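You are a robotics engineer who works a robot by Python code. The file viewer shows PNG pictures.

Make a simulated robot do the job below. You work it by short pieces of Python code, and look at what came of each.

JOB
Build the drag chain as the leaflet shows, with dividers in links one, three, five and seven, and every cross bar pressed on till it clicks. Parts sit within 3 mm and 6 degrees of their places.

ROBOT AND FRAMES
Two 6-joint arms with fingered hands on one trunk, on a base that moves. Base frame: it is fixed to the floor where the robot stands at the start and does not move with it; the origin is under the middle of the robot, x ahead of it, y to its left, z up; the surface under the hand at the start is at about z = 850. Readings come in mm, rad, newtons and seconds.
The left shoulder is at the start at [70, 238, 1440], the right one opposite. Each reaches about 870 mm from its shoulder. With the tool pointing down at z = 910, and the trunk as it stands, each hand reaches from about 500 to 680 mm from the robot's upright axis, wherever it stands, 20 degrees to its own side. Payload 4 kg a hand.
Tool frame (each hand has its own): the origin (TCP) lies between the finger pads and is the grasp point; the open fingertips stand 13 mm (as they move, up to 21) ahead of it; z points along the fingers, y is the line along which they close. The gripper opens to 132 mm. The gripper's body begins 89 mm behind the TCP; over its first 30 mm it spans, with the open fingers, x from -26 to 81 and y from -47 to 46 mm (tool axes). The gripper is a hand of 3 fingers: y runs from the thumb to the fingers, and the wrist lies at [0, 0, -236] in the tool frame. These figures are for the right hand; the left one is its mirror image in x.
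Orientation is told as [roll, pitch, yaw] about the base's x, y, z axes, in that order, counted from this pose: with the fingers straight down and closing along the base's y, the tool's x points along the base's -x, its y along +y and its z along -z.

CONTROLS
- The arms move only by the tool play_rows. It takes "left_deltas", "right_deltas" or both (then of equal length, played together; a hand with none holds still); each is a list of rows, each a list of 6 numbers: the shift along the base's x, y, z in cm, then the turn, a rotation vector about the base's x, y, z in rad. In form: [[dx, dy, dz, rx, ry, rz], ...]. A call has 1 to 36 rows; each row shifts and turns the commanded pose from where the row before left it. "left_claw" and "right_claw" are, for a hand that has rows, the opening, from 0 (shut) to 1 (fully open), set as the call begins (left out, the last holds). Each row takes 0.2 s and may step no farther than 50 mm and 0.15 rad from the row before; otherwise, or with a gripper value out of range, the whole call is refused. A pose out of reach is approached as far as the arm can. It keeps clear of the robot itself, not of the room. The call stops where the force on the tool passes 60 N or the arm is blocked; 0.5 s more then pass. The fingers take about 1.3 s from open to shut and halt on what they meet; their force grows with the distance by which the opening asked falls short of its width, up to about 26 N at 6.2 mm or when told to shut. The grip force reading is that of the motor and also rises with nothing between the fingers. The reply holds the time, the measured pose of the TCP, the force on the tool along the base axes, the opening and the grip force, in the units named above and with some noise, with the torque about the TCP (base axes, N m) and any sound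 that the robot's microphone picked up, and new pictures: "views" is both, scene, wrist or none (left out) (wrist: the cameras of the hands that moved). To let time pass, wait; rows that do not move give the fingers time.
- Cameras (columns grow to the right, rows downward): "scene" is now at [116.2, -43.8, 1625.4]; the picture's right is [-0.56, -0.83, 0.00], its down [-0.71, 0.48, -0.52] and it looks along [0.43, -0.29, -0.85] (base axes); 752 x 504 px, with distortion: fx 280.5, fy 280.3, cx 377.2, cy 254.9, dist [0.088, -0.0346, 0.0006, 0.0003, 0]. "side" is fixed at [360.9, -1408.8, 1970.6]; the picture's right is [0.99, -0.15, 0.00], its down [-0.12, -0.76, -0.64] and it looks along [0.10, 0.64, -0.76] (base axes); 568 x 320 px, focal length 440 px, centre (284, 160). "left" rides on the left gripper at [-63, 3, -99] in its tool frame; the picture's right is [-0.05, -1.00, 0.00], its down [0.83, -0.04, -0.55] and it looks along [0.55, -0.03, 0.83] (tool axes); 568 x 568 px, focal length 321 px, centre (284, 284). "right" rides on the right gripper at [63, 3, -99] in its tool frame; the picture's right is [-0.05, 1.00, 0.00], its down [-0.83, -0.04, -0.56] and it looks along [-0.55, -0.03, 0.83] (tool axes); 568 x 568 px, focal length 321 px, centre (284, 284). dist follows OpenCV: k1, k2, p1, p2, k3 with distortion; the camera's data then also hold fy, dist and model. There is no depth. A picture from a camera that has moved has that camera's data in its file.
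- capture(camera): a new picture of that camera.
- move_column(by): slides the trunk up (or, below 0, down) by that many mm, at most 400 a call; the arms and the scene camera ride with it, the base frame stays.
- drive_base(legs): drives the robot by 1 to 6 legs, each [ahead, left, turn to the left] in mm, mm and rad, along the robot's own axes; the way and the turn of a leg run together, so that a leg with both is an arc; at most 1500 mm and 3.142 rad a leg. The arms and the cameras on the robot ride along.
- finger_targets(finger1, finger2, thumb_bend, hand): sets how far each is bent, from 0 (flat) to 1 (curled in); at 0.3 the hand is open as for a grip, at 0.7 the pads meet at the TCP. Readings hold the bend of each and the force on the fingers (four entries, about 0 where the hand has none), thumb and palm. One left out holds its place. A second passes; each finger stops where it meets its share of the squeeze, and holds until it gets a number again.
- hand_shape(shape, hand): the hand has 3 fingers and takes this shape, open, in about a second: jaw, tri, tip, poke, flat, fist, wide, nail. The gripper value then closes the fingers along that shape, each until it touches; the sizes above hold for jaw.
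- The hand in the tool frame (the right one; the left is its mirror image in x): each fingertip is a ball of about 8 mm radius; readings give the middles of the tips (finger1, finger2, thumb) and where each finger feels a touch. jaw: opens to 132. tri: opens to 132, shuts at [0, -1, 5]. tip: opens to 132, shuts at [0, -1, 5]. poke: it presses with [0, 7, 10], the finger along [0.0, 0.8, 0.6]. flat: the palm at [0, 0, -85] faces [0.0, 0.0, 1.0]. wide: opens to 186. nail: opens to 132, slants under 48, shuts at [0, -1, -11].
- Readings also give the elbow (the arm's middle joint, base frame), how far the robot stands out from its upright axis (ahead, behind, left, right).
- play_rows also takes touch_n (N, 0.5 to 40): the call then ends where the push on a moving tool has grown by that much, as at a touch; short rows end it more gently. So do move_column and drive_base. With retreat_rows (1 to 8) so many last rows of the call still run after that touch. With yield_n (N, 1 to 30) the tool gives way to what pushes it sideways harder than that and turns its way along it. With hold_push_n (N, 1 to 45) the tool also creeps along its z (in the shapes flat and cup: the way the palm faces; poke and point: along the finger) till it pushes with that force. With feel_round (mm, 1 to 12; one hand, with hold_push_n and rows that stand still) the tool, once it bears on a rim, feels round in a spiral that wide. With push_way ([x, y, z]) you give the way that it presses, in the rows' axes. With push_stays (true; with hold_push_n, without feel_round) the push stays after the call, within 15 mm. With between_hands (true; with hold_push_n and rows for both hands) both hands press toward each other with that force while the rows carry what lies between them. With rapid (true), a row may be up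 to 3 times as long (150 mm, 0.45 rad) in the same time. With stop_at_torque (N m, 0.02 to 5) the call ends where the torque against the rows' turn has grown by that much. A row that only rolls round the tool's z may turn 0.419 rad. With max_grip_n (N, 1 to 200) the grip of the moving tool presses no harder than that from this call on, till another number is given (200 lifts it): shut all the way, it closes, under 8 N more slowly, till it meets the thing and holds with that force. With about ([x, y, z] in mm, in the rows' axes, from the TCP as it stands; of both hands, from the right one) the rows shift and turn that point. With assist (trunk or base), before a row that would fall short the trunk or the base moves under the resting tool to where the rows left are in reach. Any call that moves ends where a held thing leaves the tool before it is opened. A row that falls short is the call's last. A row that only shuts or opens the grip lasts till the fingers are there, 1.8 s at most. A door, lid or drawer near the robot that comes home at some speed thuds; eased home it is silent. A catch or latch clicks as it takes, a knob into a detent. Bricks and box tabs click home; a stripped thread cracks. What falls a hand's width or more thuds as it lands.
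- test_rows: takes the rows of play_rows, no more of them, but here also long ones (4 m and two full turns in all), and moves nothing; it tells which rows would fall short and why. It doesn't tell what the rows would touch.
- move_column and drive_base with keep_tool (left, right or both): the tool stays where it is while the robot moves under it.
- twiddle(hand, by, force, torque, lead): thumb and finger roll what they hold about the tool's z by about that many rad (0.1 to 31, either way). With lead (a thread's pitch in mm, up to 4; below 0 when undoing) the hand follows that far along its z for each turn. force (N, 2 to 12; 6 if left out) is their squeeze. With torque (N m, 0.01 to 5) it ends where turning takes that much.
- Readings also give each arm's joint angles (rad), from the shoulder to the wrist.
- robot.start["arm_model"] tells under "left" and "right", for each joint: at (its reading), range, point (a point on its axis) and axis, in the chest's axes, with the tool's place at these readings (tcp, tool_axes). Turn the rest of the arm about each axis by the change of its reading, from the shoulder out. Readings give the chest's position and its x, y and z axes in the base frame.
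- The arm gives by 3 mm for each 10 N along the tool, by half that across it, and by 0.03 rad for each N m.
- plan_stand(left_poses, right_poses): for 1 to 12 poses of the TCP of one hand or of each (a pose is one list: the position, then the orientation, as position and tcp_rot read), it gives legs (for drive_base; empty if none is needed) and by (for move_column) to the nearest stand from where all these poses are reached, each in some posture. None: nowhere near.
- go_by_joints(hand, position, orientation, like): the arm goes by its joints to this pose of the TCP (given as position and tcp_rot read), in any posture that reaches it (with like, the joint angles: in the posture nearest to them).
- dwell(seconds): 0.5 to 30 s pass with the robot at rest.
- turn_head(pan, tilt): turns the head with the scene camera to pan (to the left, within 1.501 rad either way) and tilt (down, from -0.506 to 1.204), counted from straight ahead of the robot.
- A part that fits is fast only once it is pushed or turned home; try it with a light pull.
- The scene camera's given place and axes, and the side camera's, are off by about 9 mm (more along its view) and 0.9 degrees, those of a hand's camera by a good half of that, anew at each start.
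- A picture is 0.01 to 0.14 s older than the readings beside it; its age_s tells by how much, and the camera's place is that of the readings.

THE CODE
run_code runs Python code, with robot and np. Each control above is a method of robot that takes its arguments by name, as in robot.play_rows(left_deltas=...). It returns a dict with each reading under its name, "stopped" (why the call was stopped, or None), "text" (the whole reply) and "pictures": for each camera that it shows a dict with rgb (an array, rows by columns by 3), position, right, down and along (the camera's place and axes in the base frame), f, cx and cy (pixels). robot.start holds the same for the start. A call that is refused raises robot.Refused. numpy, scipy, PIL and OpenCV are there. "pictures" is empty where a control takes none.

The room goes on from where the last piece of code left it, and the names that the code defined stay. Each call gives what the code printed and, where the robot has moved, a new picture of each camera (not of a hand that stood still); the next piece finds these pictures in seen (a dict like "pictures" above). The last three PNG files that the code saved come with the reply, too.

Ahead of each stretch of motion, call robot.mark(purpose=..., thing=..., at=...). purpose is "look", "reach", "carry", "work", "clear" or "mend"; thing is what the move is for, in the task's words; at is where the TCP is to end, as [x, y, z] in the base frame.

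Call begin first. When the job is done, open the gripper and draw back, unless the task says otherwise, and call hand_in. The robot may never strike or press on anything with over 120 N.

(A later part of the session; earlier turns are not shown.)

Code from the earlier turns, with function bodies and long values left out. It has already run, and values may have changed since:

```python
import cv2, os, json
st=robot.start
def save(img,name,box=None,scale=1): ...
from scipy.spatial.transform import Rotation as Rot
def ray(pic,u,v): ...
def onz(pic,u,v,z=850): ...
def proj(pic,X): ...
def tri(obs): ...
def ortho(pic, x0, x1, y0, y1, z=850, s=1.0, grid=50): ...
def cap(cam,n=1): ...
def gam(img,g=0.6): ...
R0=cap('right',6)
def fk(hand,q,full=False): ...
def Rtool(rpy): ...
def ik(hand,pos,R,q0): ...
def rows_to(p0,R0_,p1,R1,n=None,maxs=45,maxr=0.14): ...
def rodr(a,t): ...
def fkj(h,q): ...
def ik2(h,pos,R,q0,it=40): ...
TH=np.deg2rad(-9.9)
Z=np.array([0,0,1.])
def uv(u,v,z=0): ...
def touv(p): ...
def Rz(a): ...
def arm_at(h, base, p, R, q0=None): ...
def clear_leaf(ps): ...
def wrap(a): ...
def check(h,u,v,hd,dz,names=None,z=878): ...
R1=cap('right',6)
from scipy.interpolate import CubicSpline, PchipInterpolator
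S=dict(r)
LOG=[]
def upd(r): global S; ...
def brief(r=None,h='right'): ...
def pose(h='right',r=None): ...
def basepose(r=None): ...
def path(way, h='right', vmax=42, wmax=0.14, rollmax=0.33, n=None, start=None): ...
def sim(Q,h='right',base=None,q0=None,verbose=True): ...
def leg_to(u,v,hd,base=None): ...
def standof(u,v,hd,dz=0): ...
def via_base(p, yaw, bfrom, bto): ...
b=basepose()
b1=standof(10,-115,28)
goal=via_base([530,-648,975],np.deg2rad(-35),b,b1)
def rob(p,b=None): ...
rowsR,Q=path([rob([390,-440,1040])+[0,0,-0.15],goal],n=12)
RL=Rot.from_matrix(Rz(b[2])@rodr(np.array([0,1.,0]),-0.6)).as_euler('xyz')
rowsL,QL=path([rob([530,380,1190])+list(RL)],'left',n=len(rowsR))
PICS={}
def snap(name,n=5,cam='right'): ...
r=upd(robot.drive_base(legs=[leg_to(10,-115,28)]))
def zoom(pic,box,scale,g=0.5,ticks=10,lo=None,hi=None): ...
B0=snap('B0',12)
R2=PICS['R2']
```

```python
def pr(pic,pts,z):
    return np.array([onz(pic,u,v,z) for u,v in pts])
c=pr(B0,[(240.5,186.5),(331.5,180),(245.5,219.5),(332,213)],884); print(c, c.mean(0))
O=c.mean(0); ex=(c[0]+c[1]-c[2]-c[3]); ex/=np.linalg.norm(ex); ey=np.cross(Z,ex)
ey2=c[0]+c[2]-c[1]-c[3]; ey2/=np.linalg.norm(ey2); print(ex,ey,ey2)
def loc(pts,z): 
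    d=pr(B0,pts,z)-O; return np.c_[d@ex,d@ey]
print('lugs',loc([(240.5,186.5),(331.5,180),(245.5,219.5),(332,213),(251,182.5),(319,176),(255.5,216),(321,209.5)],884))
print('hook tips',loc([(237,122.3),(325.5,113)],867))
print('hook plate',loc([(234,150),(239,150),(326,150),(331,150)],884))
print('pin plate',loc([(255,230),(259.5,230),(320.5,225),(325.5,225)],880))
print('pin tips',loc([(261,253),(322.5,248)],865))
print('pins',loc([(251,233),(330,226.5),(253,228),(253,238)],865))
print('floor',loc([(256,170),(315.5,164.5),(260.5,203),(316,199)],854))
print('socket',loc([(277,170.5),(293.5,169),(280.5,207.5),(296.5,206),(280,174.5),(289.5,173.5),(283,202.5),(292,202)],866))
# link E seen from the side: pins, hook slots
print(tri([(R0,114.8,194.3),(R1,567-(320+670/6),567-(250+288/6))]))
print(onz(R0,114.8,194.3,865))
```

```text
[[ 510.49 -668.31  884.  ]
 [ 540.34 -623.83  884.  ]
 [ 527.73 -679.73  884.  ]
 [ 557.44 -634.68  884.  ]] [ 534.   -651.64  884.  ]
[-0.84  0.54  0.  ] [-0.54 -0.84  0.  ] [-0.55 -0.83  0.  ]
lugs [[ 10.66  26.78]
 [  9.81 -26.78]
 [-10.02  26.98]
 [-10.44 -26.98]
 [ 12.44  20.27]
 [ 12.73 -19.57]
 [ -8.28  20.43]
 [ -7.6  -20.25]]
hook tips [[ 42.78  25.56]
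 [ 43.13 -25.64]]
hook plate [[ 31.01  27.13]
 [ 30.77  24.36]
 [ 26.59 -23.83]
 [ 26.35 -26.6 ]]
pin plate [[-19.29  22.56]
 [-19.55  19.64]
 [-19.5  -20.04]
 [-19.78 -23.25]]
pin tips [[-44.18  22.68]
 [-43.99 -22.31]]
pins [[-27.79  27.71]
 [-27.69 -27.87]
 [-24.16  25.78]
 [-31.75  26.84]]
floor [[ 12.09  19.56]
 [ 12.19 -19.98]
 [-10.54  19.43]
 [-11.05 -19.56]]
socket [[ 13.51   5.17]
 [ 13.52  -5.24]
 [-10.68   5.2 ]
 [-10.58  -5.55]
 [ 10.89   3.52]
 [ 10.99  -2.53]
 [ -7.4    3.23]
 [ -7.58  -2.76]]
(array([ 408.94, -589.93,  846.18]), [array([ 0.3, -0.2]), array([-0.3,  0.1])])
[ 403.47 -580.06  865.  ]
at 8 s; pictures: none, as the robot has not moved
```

```python
lib=r'''
import numpy as np, cv2
from scipy.spatial.transform import Rotation as Rot
from scipy.ndimage import map_coordinates, gaussian_filter
from scipy.optimize import least_squares
class Mesh:
    def __init__(s): s.tri=[]; s.edg=[]; s.tag=[]
    def prism(s,poly,a0,a1,axis='y',tag='',noedge=()):
        # convex polygon; axis y: poly in (x,z); axis x: poly in (y,z); axis z: poly in (x,y)
        poly=np.array(poly,float); n=len(poly)
        def m(a):
            c=np.full(n,a)
            return {'y':np.c_[poly[:,0],c,poly[:,1]],'x':np.c_[c,poly],'z':np.c_[poly,c]}[axis]
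        A,B=m(a0),m(a1)
        for i in range(1,n-1): s.tri+=[[A[0],A[i],A[i+1]],[B[0],B[i],B[i+1]]]
        for i in range(n):
            j=(i+1)%n
            s.tri+=[[A[i],A[j],B[j]],[A[i],B[j],B[i]]]
            s.edg+=[[A[i],A[j]],[B[i],B[j]],[A[i],B[i]]]; s.tag+=[tag]*3
    def box(s,x0,x1,y0,y1,z0,z1,tag=''): s.prism([(x0,z0),(x1,z0),(x1,z1),(x0,z1)],y0,y1,'y',tag)
    def done(s): s.tri=np.array(s.tri); s.edg=np.array(s.edg); s.tag=np.array(s.tag); return s
def arc(cx,cz,r,a0,a1,n): 
    a=np.deg2rad(np.linspace(a0,a1,n)); return list(zip(cx+r*np.cos(a),cz+r*np.sin(a)))
def xf(T,X): return X@T[:3,:3].T+T[:3,3]
def mkT(R,t):
    T=np.eye(4);T[:3,:3]=R;T[:3,3]=t;return T
def dT(v): return mkT(cv2.Rodrigues(np.array(v[3:6],float))[0],v[:3])
F_=321.4;CX=284.0-0.5;CY=284.0-0.5
def pj(X,f=F_): return np.c_[X[:,0]/X[:,2]*f+CX,X[:,1]/X[:,2]*f+CY]
def cast(tris,px):
    # tris in camera frame; px pixel coords -> depth z and normal
    out=np.full(len(px),np.inf); nn=np.zeros((len(px),3))
    ok=(tris[:,:,2]>5).all(1); tris=tris[ok]
    if len(tris)==0: return out,nn
    q=pj(tris.reshape(-1,3)).reshape(-1,3,2)
    N=np.cross(tris[:,1]-tris[:,0],tris[:,2]-tris[:,0]); L=np.linalg.norm(N,axis=1)
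    a=q[:,1]-q[:,0];b=q[:,2]-q[:,0];det=a[:,0]*b[:,1]-a[:,1]*b[:,0]
    k=(np.abs(det)>1e-6)&(L>1e-9); q=q[k];a=a[k];b=b[k];det=det[k];N=N[k]/L[k,None];tris=tris[k]
    D=(N*tris[:,0]).sum(1); N=N*np.where(D>0,-1,1)[:,None]; D=-np.abs(D)
    lo=q.min(1);hi=q.max(1)
    for i0 in range(0,len(px),1500):
        p=px[i0:i0+1500]
        I,J=np.nonzero((p[:,None,0]>=lo[None,:,0])&(p[:,None,0]<=hi[None,:,0])&(p[:,None,1]>=lo[None,:,1])&(p[:,None,1]<=hi[None,:,1]))
        w=p[I]-q[J,0]
        u=(w[:,0]*b[J,1]-w[:,1]*b[J,0])/det[J]; v=(a[J,0]*w[:,1]-a[J,1]*w[:,0])/det[J]
        m=(u>=-1e-9)&(v>=-1e-9)&(u+v<=1+1e-9); I=I[m];J=J[m]
        d=np.c_[(p[I,0]-CX)/F_,(p[I,1]-CY)/F_,np.ones(len(I))]
        z=D[J]/(N[J]*d).sum(1)
        o=np.argsort(-z); out[i0+I[o]]=z[o]; nn[i0+I[o]]=N[J[o]]
    return out,nn
def samples(mesh,Tco,occ=(),step=2.0,off=0.6):
    # visible edge samples: edge index, t, pixel, outward normal, kind (0 silhouette,1 depth step,2 crease)
    E=xf(Tco,mesh.edg.reshape(-1,3)).reshape(-1,2,3); ei=[];ts=[]
    good=(E[:,:,2]>10).all(1)
    q=pj(E.reshape(-1,3)).reshape(-1,2,2); L=np.linalg.norm(q[:,1]-q[:,0],axis=1)
    for i in np.nonzero(good&(L>0.7))[0]:
        n=max(1,int(min(L[i],1500)/step)); ei+=[i]*n; ts+=list((np.arange(n)+0.5)/n)
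    ei=np.array(ei,int);ts=np.array(ts)
    X=E[ei,0]+(E[ei,1]-E[ei,0])*ts[:,None]; p=pj(X)
    k=(p>3).all(1)&(p<564).all(1); ei=ei[k];ts=ts[k];X=X[k];p=p[k]
    d=q[ei,1]-q[ei,0]; d/=np.linalg.norm(d,axis=1)[:,None]; n=np.c_[-d[:,1],d[:,0]]
    tr=np.concatenate([xf(Tco,mesh.tri.reshape(-1,3)).reshape(-1,3,3)]+[xf(T,m.tri.reshape(-1,3)).reshape(-1,3,3) for m,T in occ])
    e=0.03
    za,na=cast(tr,p+n*e); zb,nb=cast(tr,p-n*e)
    zn=np.minimum(za,zb); vis=np.abs(zn-X[:,2])<0.6
    sw=za<zb; n[sw]*=-1; zf=np.maximum(za,zb)
    kind=np.full(len(p),-1)
    with np.errstate(invalid='ignore'):
        kind[vis&((na*nb).sum(1)<0.8)]=2; kind[vis&(zf-zn>1.5)]=1; kind[vis&np.isinf(zf)]=0
    k=np.nonzero(kind==0)[0]
    if len(k):
        z2,_=cast(tr,p[k]+n[k]*2.0); kind[k[np.isfinite(z2)]]=1
    k=kind>=0
    return dict(ei=ei[k],t=ts[k],p=p[k],n=n[k],kind=kind[k])
def sub(s,k): return {a:b[k] for a,b in s.items()}
def search(img,s,rng=4,pol=1,thr=4):
    # strongest gradient along the outward normal (pol=+1: brighter outside; 0: any)
    o=np.arange(-rng-1,rng+1.01,0.25); t=np.c_[s['n'][:,1],-s['n'][:,0]]; v=0
    for w in (-0.7,0,0.7):
        P=s['p'][:,None,:]+s['n'][:,None,:]*o[None,:,None]+t[:,None,:]*w
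        v=v+map_coordinates(img,[P[...,1],P[...,0]],order=3,mode='nearest',prefilter=False)/3
    g=(v[:,4:]-v[:,:-4]); oo=o[2:-2]
    g=g*pol if pol else np.abs(g)
    sc=g*np.exp(-0.5*(oo/(rng*1.0))**2); i=np.clip(sc[:,1:-1].argmax(1)+1,1,len(oo)-2); r=np.arange(len(i))
    for _ in range(3):
        i=np.clip(i+(g[r,i+1]>g[r,i])*1-(g[r,i-1]>g[r,i])*1,1,len(oo)-2)
    a,b,c=g[r,i-1],g[r,i],g[r,i+1]; den=a-2*b+c
    dd=oo[i]+0.25*np.clip(np.where(den<-1e-9,0.5*(a-c)/np.where(den<-1e-9,den,-1),0),-1,1)
    s=dict(s); s['m']=s['p']+s['n']*dd[:,None]; s['g']=b; s['d']=dd
    return sub(s,(b>thr)&(np.abs(dd)<rng))
def resid(mesh,Tco,s,bias=0,f=F_):
    E=mesh.edg[s['ei']]; X=xf(Tco,E[:,0]+(E[:,1]-E[:,0])*s['t'][:,None])
    return ((s['m']-pj(X,f))*s['n']).sum(1)-bias
'''
open('lib.py','w').write(lib); exec(lib)
LP=dict(P=56,H=31,Wo=27,Woi=24,Wio=23,Wi=19.8,m=11.5,lug=4,lw=2.2,sw=4.6,sm=7.5,stop=20,smz=7,pr=3.8,pw=27,fl=4,sx=12,sy=5.3,sh=16,Rp=15.5,Rh=15.5,tipz=4,ht=0)
def link_mesh(L=None):
    L=L or LP; M=Mesh(); h=L['P']/2;H=L['H'];c=H/2;m=L['m']
    for s in (1,-1):
        M.prism([(-m,0),(-m,H)]+[(-h+(x)*L['Rp'],c+z*c) for x,z in arc(0,0,1,90,270,13)],s*L['Wi'],s*L['Wio'],tag='pinplate')
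        M.box(-m,m,s*L['Wi'],s*L['Wo'],0,H,tag='mid')
        M.box(-m,-m+L['lw'],s*L['Wi'],s*L['Wo'],H,H+L['lug'],tag='lug')
        M.box(m-L['lw'],m,s*L['Wi'],s*L['Wo'],H,H+L['lug'],tag='lug')
        y0,y1=s*L['Woi'],s*L['Wo']; Ht=H+L['ht']
        M.prism([(m,0),(h-L['sm'],0),(h-L['sw'],L['smz']),(h-L['sw'],Ht),(m,Ht)],y0,y1,tag='hookplate')
        A=[(h+x*L['Rh'],c+z*(c+(L['ht'] if z>0 else 0))) for x,z in arc(0,0,1,90,-60,11)]
        M.prism([(h-L['sw'],L['stop']),(h+L['sw'],L['stop']),(h+L['sw'],Ht-0.8),(h,Ht),(h-L['sw'],Ht)],y0,y1,tag='hook')
        M.prism([(h+L['sw'],Ht-0.8)]+A[2:-1]+[(h+L['sm']+0.6,L['tipz']),(h+L['sw'],L['smz'])],y0,y1,tag='hook')
        M.prism(arc(-h,c,L['pr'],0,330,12),s*L['Wio'],s*L['pw'],tag='pin')
        M.box(-L['sx'],L['sx'],s*(L['sy']-2.3),s*L['sy'],L['fl'],L['sh'],tag='socket')
        M.box(s*(L['sx']-2.5),s*L['sx'],-L['sy'],L['sy'],L['fl'],L['sh'],tag='socket')
    M.box(-m,m,-L['Wi'],L['Wi'],0,L['fl'],tag='floor')
    return M.done()
from scipy.ndimage import spline_filter
CAL=np.zeros(6)   # correction of the hand camera in its own frame
def Twc(p,cal=None):
    R=np.c_[p['right'],p['down'],p['along']]; u_,s_,v_=np.linalg.svd(R)
    return mkT(u_@v_,p['position'])@dT(CAL if cal is None else cal)
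def gray(p):
    if 'gs' not in p:
        a=p.get('f32',p['rgb']).astype(float); p['gs']=spline_filter(gaussian_filter(a.mean(2),0.5),3)
    return p['gs']
def planar(x,y,z,a): return mkT(Rz(a),[x,y,z])
inv=np.linalg.inv
def overlay(p,items,box=None,scale=6,g=0.5,occ=True):
    Tcw=inv(Twc(p)); ss=[samples(m,Tcw@T,[(m2,Tcw@T2) for j,(m2,T2) in enumerate(items) if j!=i] if occ else (),step=0.8) for i,(m,T) in enumerate(items)]
    if box is None:
        a=np.concatenate([s['p'] for s in ss]); box=[int(max(0,a[:,0].min()-12)),int(max(0,a[:,1].min()-12)),int(min(568,a[:,0].max()+12)),int(min(568,a[:,1].max()+12))]
    im=zoom(p,box,scale,g)
    for s in ss:
        for q,k in zip(s['p'],s['kind']):
            cv2.circle(im,(int(round((q[0]-box[0])*scale)),int(round((q[1]-box[1])*scale))),1,[(255,0,0),(255,255,0),(0,255,255)][k],-1)
    return im
def hcat(ims):
    H=max(i.shape[0] for i in ims); return np.concatenate([np.pad(i,((0,H-i.shape[0]),(0,4),(0,0))) for i in ims],1)
def vcat(ims):
    W=max(i.shape[1] for i in ims); return np.concatenate([np.pad(i,((0,4),(0,W-i.shape[1]),(0,0))) for i in ims],0)
def fit_planar(p,mesh,x0,z,rngs=(10,6,3,2,2),occ=(),img=None,pol=1,kinds=(0,),thr=10,freez=False,tags=None,bias=0):
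    Tcw=inv(Twc(p)); x=np.r_[np.array(x0,float),z]; img=gray(p) if img is None else img
    oc=[(m,Tcw@T) for m,T in occ]
    for rg in rngs:
        s=samples(mesh,Tcw@planar(x[0],x[1],x[3],x[2]),oc); s=sub(s,np.isin(s['kind'],kinds))
        if tags is not None: s=sub(s,np.isin(mesh.tag[s['ei']],tags))
        n0=len(s['t']); s=search(img,s,rg,pol,thr)
        f=lambda v: resid(mesh,Tcw@planar(v[0],v[1],v[3] if freez else z,v[2]),s,bias)
        o=least_squares(f,x if freez else x[:3],loss='soft_l1',f_scale=max(0.3,rg/6),x_scale=[1,1,0.02,1][:4 if freez else 3]); x[:len(o.x)]=o.x
    return x,(len(s['t']),n0,round(float(np.median(np.abs(o.fun))),2))
LM=link_mesh()
init={('B0','B'):(533,-650,np.arctan2(.54,-.84))}
for k,n,(ua,va),(ub,vb) in [('B0','E',(236,396),(265,402)),('B0','D',(378,384),(399,399)),('R2','C',(238,361),(259,353)),('R0','A',(92,205),(65,203))]:
    a=onz(PICS[k],ua,va,864);b_=onz(PICS[k],ub,vb,864); init[(k,n)]=(a[0],a[1],np.arctan2(b_[1]-a[1],b_[0]-a[0]))
FIT={};ims=[]
import time;t0=time.time()
for (k,n),x0 in init.items():
    x,q=fit_planar(PICS[k],LM,x0,850,rngs=(12,10,8,6,4,3,2)); FIT[(k,n)]=x; print(k,n,np.round(x0,2),x,q)
    ims.append(overlay(PICS[k],[(LM,planar(x[0],x[1],x[3],x[2]))],scale=5))
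print(time.time()-t0)
save(vcat([hcat(ims[:3]),hcat(ims[3:])]),'a.png')
```

```text
B0 B [ 533.   -650.      2.57] [ 534.25 -651.38    2.57  850.  ] (241, 304, 0.44)
B0 E [ 668.66 -820.86    0.59] [ 673.89 -830.43    0.24  850.  ] (122, 153, 0.89)
B0 D [ 741.08 -698.01    0.17] [ 750.16 -700.32    0.19  850.  ] (125, 165, 0.54)
R2 C [ 340.52 -844.4     1.24] [ 345.46 -851.45    1.44  850.  ] (127, 173, 0.39)
R0 A [ 414.97 -611.79   -1.7 ] [ 417.52 -614.14   -1.9   850.  ] (147, 175, 0.7)
1.76069974899292
at 8 s; pictures: a.png
```

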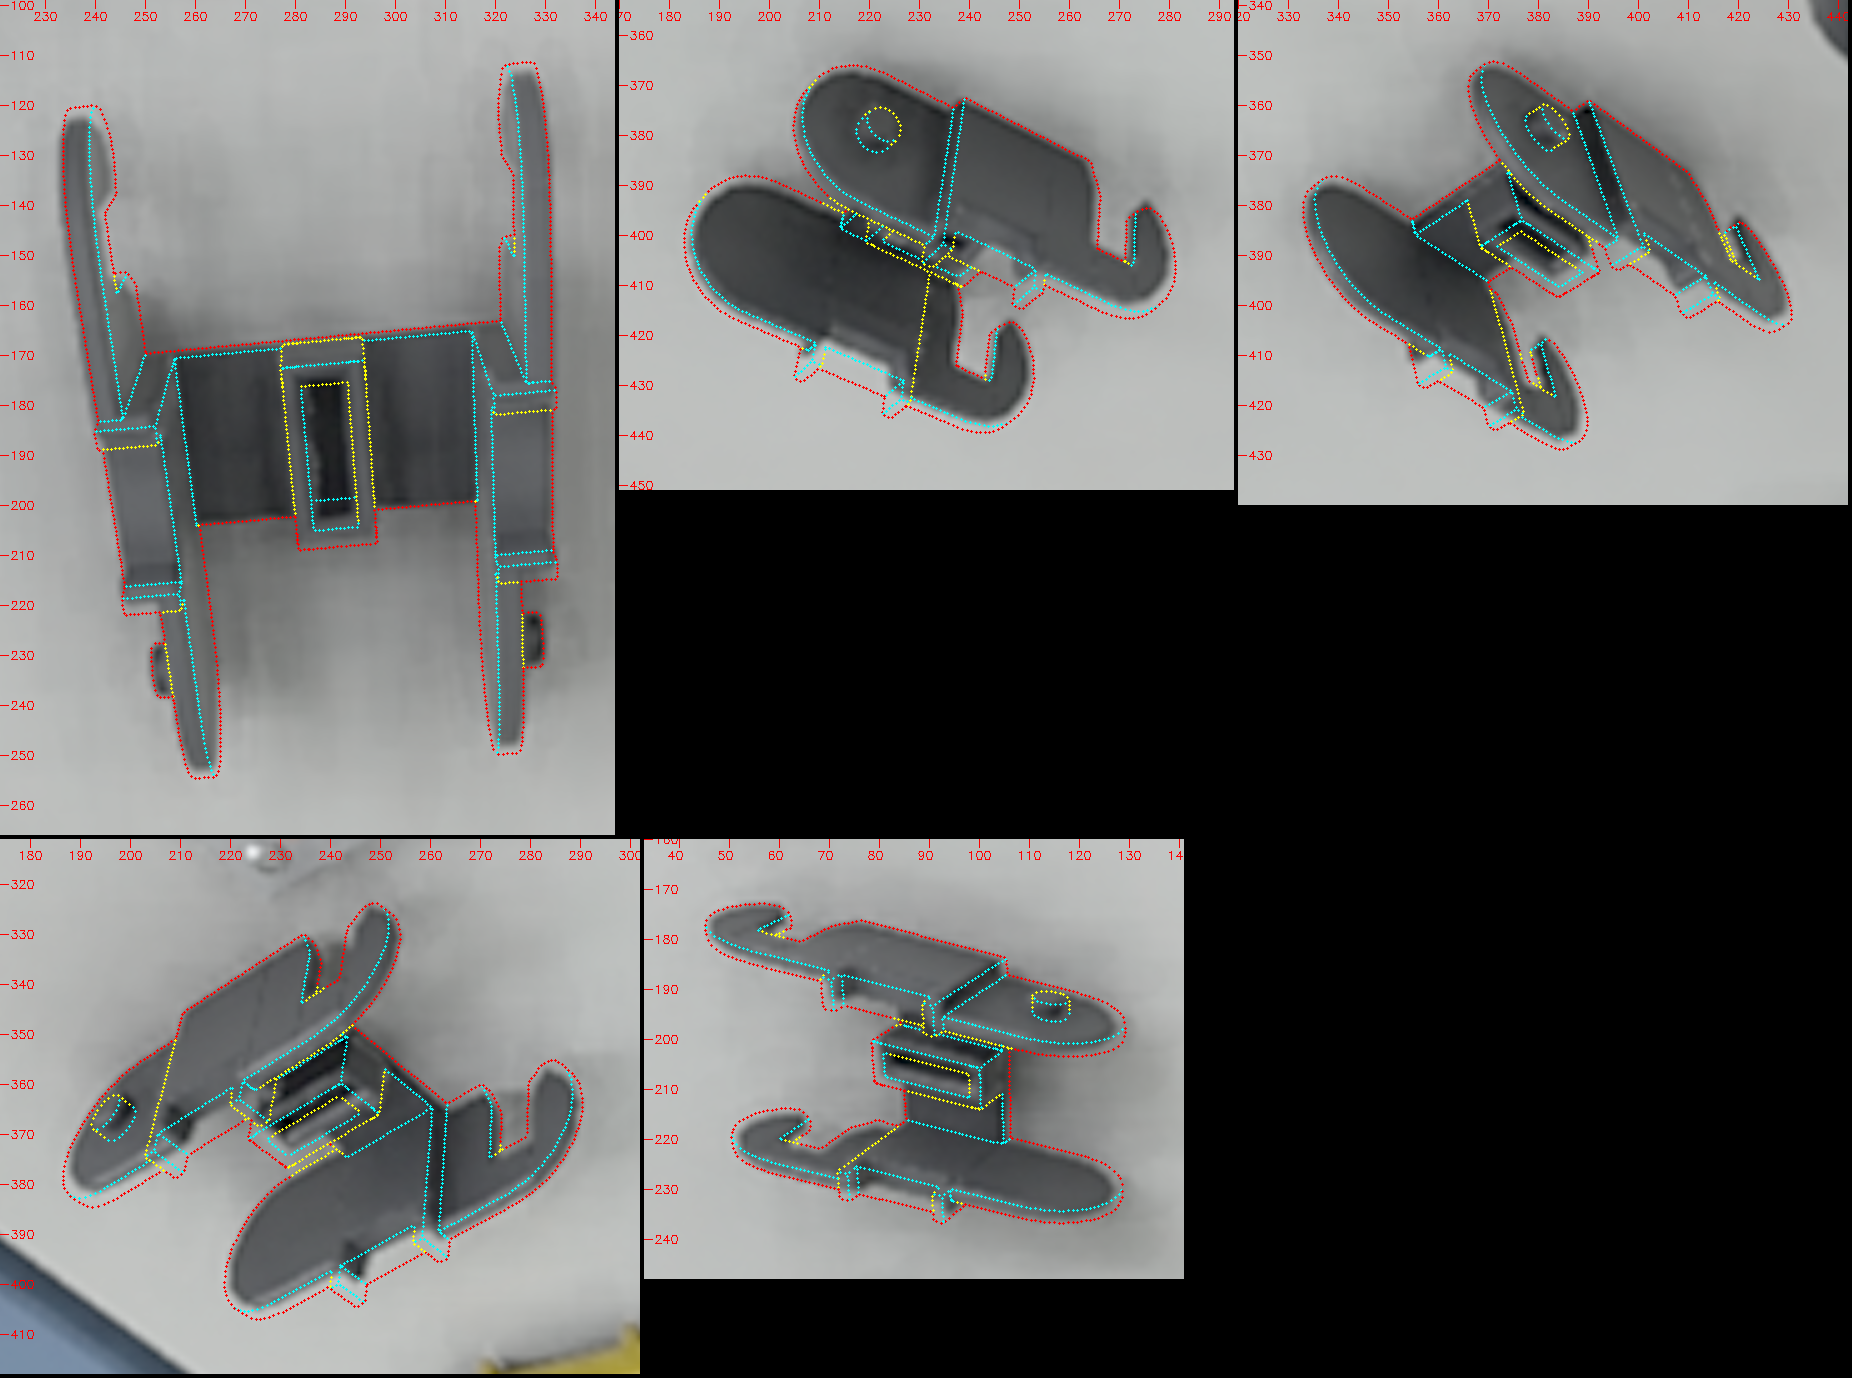

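```python
LP=dict(P=56,Hp=28,Hs=26,Hl=31,Hh=30,Wo=27,Woi=24,Wio=23.2,Wi=20,m=11.3,lw=2.2,sw=4.4,sm=7.3,stop=19,smz=7,pr=3.6,pw=27,fl=4,sx=12,sy=5.3,sh=13,Rp=14.5,Rh=14.5,tipz=4,zc=14.5,bp=0.5)
def link_mesh(L=None):
    L=L or LP; M=Mesh(); h=L['P']/2;c=L['zc'];m=L['m']
    for s in (1,-1):
        M.prism([(-m,L['bp']),(-m,L['Hp'])]+[(-h+x*L['Rp'],c+z*((L['Hp']-c) if z>0 else c-L['bp'])) for x,z in arc(0,0,1,90,270,13)],s*L['Wi'],s*L['Wio'],tag='pinplate')
        M.box(-m,m,s*L['Wi'],s*L['Wo'],0,L['Hs'],tag='mid')
        M.box(-m,-m+L['lw'],s*L['Wi'],s*L['Wo'],L['Hs'],L['Hl'],tag='lug')
        M.box(m-L['lw'],m,s*L['Wi'],s*L['Wo'],L['Hs'],L['Hl'],tag='lug')
        y0,y1=s*L['Woi'],s*L['Wo']; Ht=L['Hh']
        M.prism([(m,0),(h-L['sm'],0),(h-L['sw'],L['smz']),(h-L['sw'],Ht),(m,Ht)],y0,y1,tag='hookplate')
        A=[(h+x*L['Rh'],c+z*((Ht-c) if z>0 else c)) for x,z in arc(0,0,1,90,-60,11)]
        M.prism([(h-L['sw'],L['stop']),(h+L['sw'],L['stop']),(h+L['sw'],Ht-0.8),(h,Ht),(h-L['sw'],Ht)],y0,y1,tag='hook')
        M.prism([(h+L['sw'],Ht-0.8)]+A[2:-1]+[(h+L['sm']+0.6,L['tipz']),(h+L['sw'],L['smz'])],y0,y1,tag='hook')
        M.prism(arc(-h,c,L['pr'],0,330,12),s*L['Wio'],s*L['pw'],tag='pin')
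        M.box(-L['sx'],L['sx'],s*(L['sy']-2.3),s*L['sy'],L['fl'],L['sh'],tag='socket')
        M.box(s*(L['sx']-2.5),s*L['sx'],-L['sy'],L['sy'],L['fl'],L['sh'],tag='socket')
    M.box(-m,m,-L['Wi'],L['Wi'],0,L['fl'],tag='floor')
    return M.done()
def fit_shape(meshf,L,keys,FIT,rngs=(3,2,2,1.5),imgf=gray,pol=1,thr=10,prior=0.3,extra_kinds=()):
    L=dict(L); names=list(FIT); L0=np.array([L[k] for k in keys],float)
    for rg in rngs:
        M=meshf(L); obs=[]
        for kn in names:
            p=PICS[kn[0]];x=FIT[kn];Tcw=inv(Twc(p)); s=samples(M,Tcw@planar(x[0],x[1],x[3],x[2]),step=1.2)
            obs.append((Tcw,search(imgf(p),sub(s,s['kind']==0),rg,pol,thr)))
        def f(v):
            L2=dict(L); L2.update(zip(keys,v[:len(keys)])); M=meshf(L2); w=v[len(keys):].reshape(-1,3)
            return np.concatenate([resid(M,T@planar(a[0],a[1],FIT[kn][3],a[2]),s) for (T,s),a,kn in zip(obs,w,names)]+[(v[:len(keys)]-L0)*prior])
        v0=np.r_[[L[k] for k in keys],np.concatenate([FIT[kn][:3] for kn in names])]
        o=least_squares(f,v0,loss='soft_l1',f_scale=0.3,max_nfev=8,x_scale='jac')
        L.update(zip(keys,o.x[:len(keys)]))
        for kn,a in zip(names,o.x[len(keys):].reshape(-1,3)): FIT[kn][:3]=a
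        print('med',np.median(np.abs(o.fun)).round(3),len(o.fun))
    return L
LP=fit_shape(link_mesh,LP,[k for k in LP],FIT,rngs=(4,3,2,2))
print({k:round(float(v),2) for k,v in LP.items()}); print(FIT)
LM=link_mesh()
ims=[overlay(PICS[k],[(LM,planar(x[0],x[1],x[3],x[2]))],scale=5.5) for (k,n),x in FIT.items()]
save(vcat([hcat(ims[:3]),hcat(ims[3:])]),'a.png')
```

```text
med 0.145 1553
med 0.132 1578
med 0.127 1564
med 0.128 1563
{'P': 55.99, 'Hp': 28.06, 'Hs': 23.36, 'Hl': 28.67, 'Hh': 28.18, 'Wo': 27.86, 'Woi': 24.58, 'Wio': 23.45, 'Wi': 20.12, 'm': 11.88, 'lw': 2.31, 'sw': 5.37, 'sm': 7.67, 'stop': 19.31, 'smz': 5.72, 'pr': 3.64, 'pw': 27.43, 'fl': 1.46, 'sx': 11.95, 'sy': 5.21, 'sh': 10.83, 'Rp': 14.12, 'Rh': 14.13, 'tipz': 2.42, 'zc': 14.29, 'bp': 0.01}
{('B0', 'B'): array([ 534.6 , -651.75,    2.57,  850.  ]), ('B0', 'E'): array([ 674.43, -831.46,    0.26,  850.  ]), ('B0', 'D'): array([ 750.95, -700.89,    0.21,  850.  ]), ('R2', 'C'): array([ 346.24, -852.07,    1.42,  850.  ]), ('R0', 'A'): array([ 417.97, -615.69,   -1.89,  850.  ])}
at 8 s; pictures: none, as the robot has not moved
```

```python
ims=[overlay(PICS[k],[(LM,planar(x[0],x[1],x[3],x[2]))],scale=5) for (k,n),x in FIT.items()]
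save(vcat([hcat(ims[:3]),hcat(ims[3:])]),'a.png')
Rtc=np.mean([pose('right',p['S'])[1].T@np.c_[p['right'],p['down'],p['along']] for p in PICS.values()],0); u_,s_,v_=np.linalg.svd(Rtc);Rtc=u_@v_
Ttc0=mkT(Rtc,[62.6,3.0,-98.9]); print(Ttc0)
def tips_overlay(p,box,scale=6,r=8.5):
    im=zoom(p,box,scale,0.8); Tct=inv(Ttc0@dT(CAL))
    for t in p['S']['right_fingertips']:
        c=xf(Tct,np.array([t],float))[0]; d=np.linalg.norm(c); e=c/d; a=np.cross(e,[0,1,0]);a/=np.linalg.norm(a);b=np.cross(e,a)
        th=np.linspace(0,2*np.pi,60); rr=r*d/np.sqrt(d*d-r*r)
        q=pj(c+rr*(np.outer(np.cos(th),a)+np.outer(np.sin(th),b)))
        for w in np.r_[q,pj(c[None])]: cv2.circle(im,(int((w[0]-box[0])*scale),int((w[1]-box[1])*scale)),1,(255,0,0),-1)
    return im
save(vcat([hcat([tips_overlay(B0,(90,230,210,340),5),tips_overlay(B0,(380,210,500,340),5)]),hcat([tips_overlay(R0,(40,230,160,340),5),tips_overlay(R0,(430,210,550,340),5)])]),'b.png')
```

```text
[[ -0.05  -0.83  -0.55  62.6 ]
 [  1.    -0.04  -0.03   3.  ]
 [ -0.    -0.55   0.83 -98.9 ]
 [  0.     0.     0.     1.  ]]
at 8 s; pictures: a.png, b.png
```

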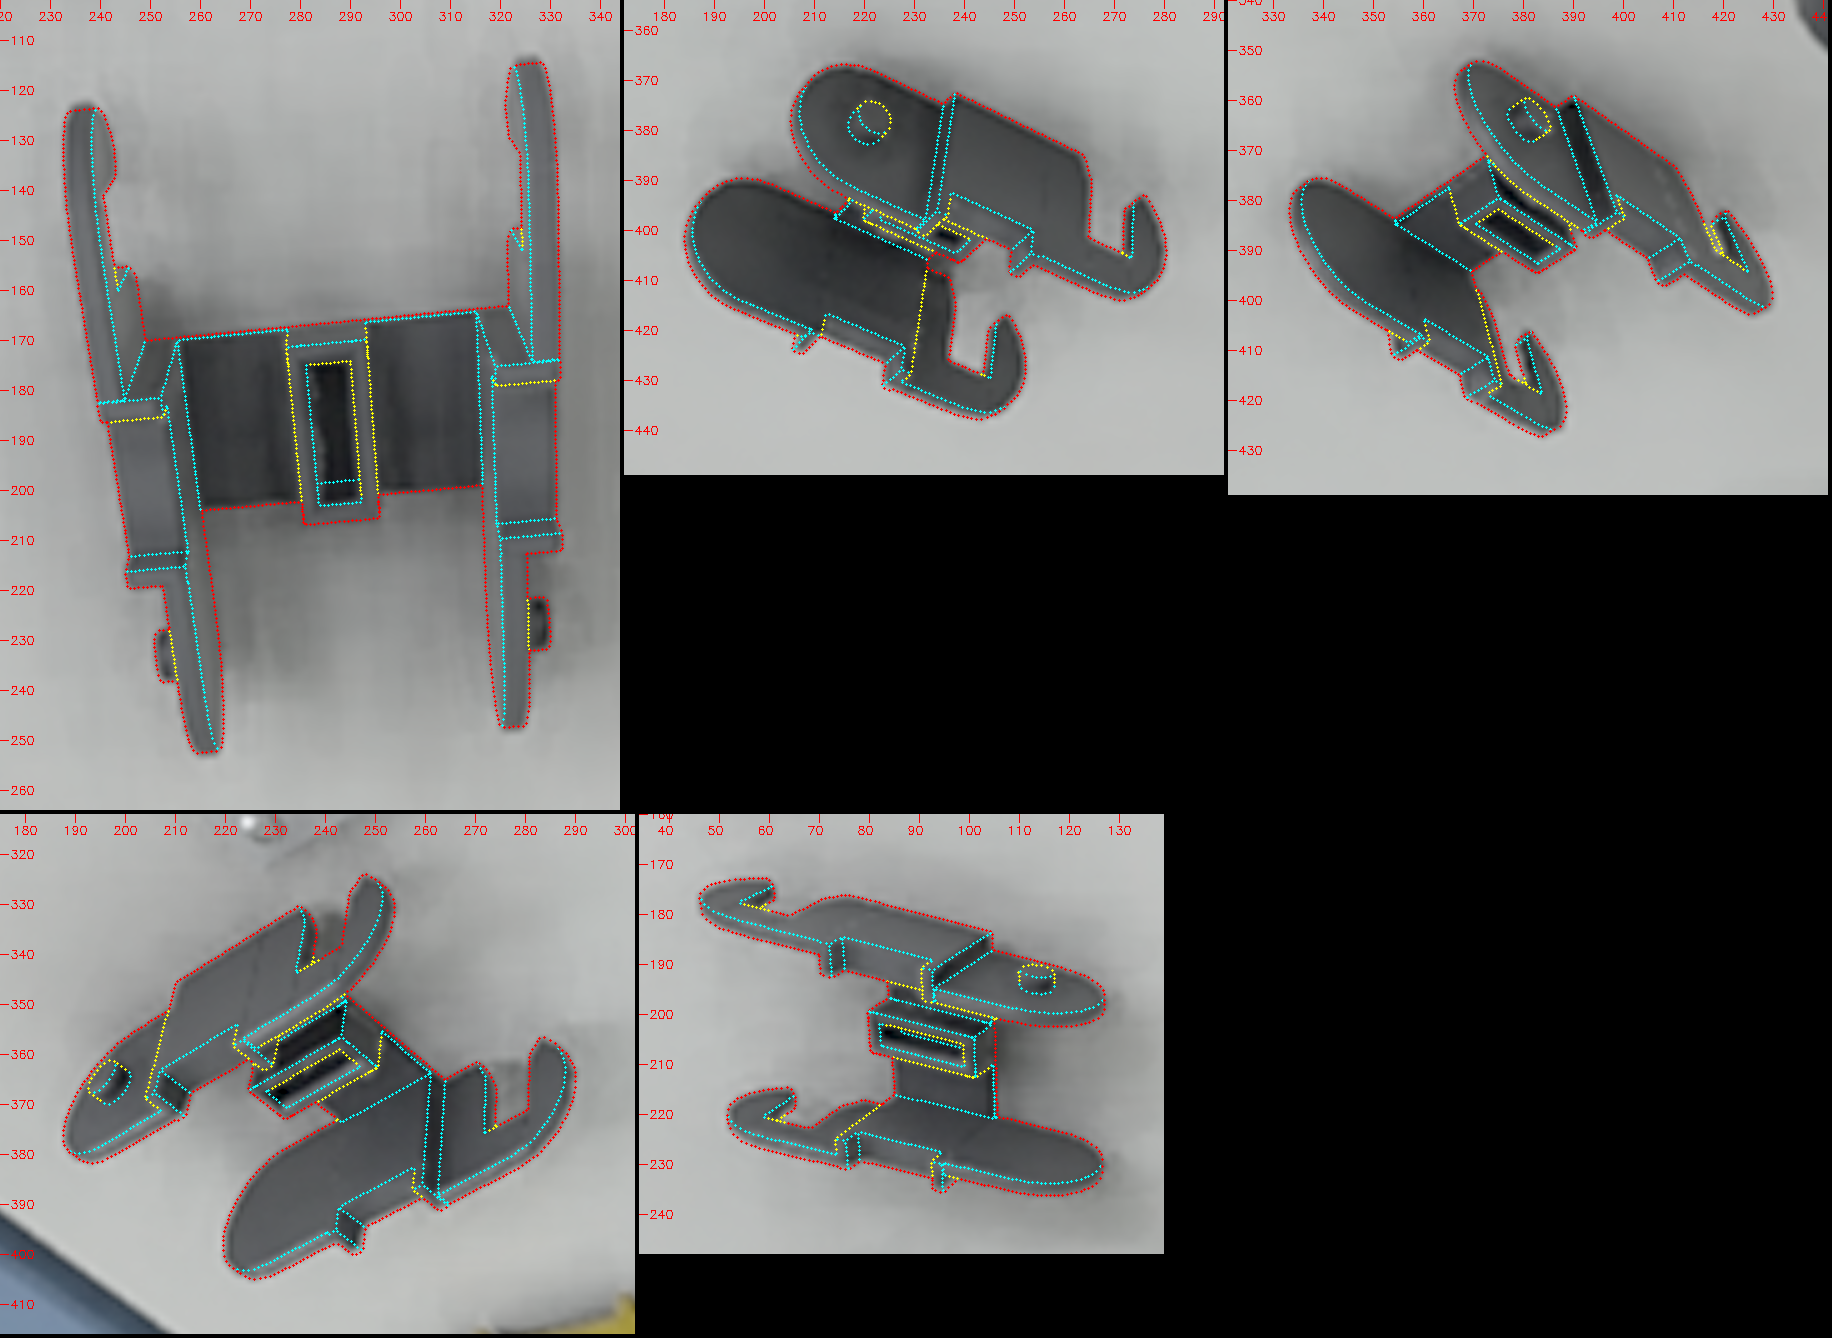

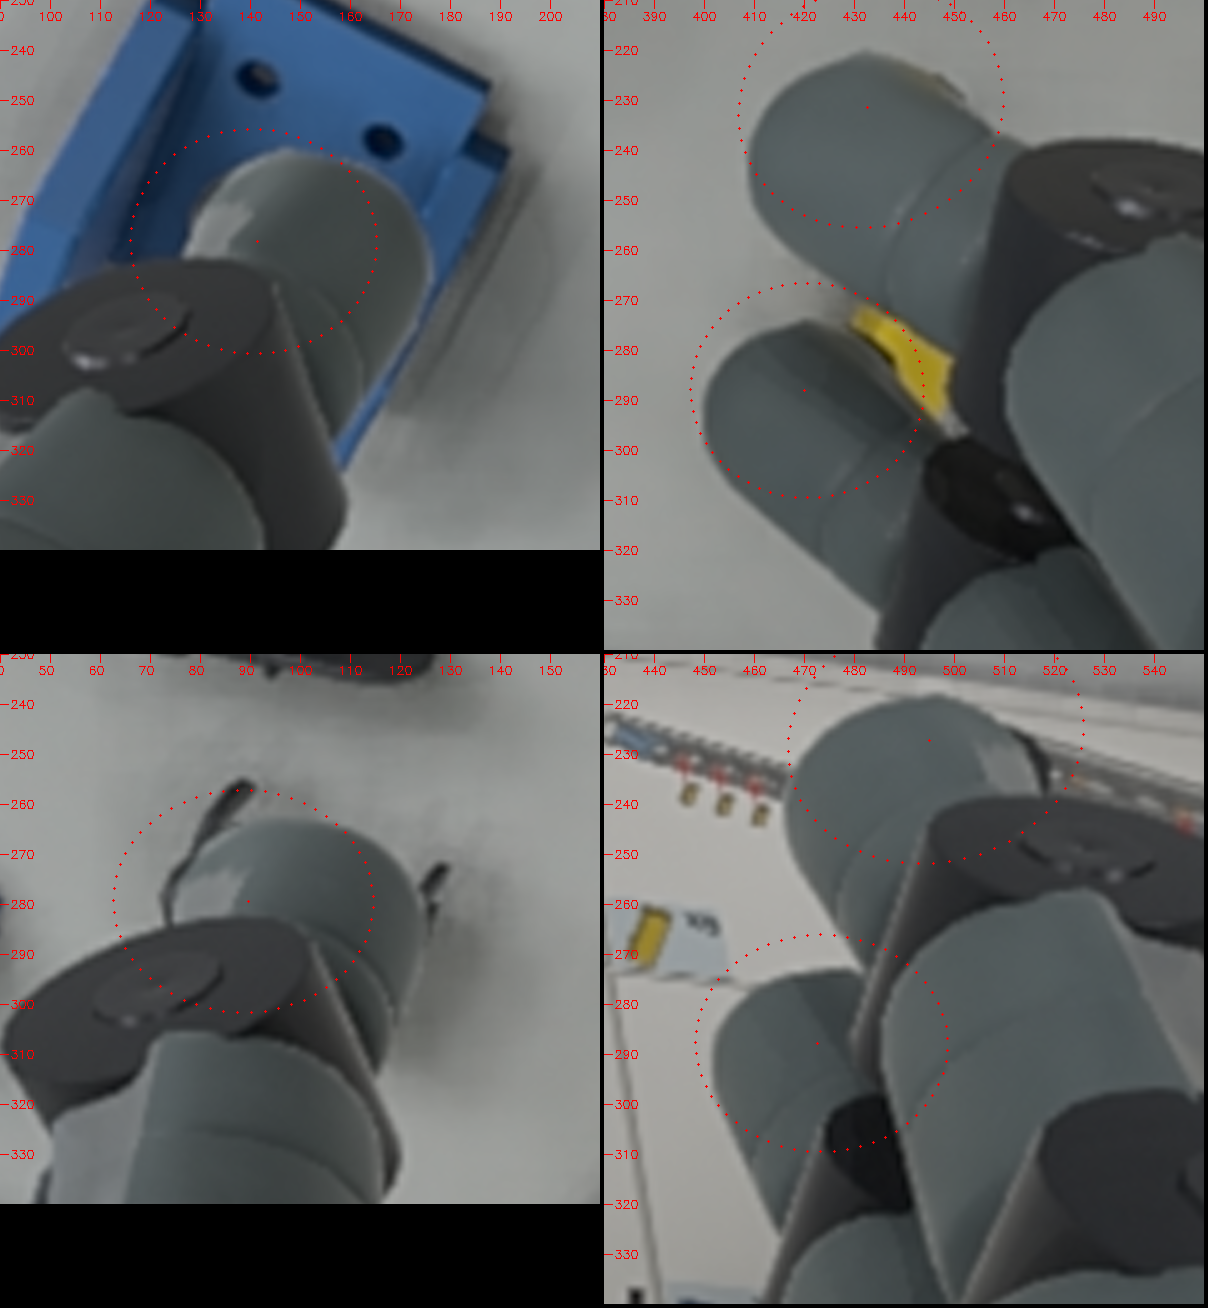

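```python
R1=PICS['R1']
save(vcat([hcat([zoom(R2,(100,30,170,100),8,0.9),zoom(R2,(185,140,255,200),8,0.9)]),hcat([zoom(R2,(370,125,465,220),6,0.9),zoom(R2,(185,270,265,330),7,0.9)])]),'a.png')
save(vcat([hcat([zoom(R0,(0,80,80,150),7,0.9),zoom(R1,(10,175,120,235),7,0.9)]),hcat([zoom(R0,(0,250,50,315),7,0.7),zoom(R1,(0,290,55,350),7,0.7),zoom(R2,(385,370,445,425),7,0.7)])]),'b.png')
save(vcat([hcat([zoom(R0,(165,145,225,200),7,0.9),zoom(R1,(180,245,240,290),7,0.9),zoom(B0,(465,70,525,190),5,0.9)]),hcat([zoom(R0,(145,290,225,370),7,0.9),zoom(R1,(130,345,225,410),7,0.9)])]),'c.png')
```

```text
at 8 s; pictures: a.png, b.png, c.png
```

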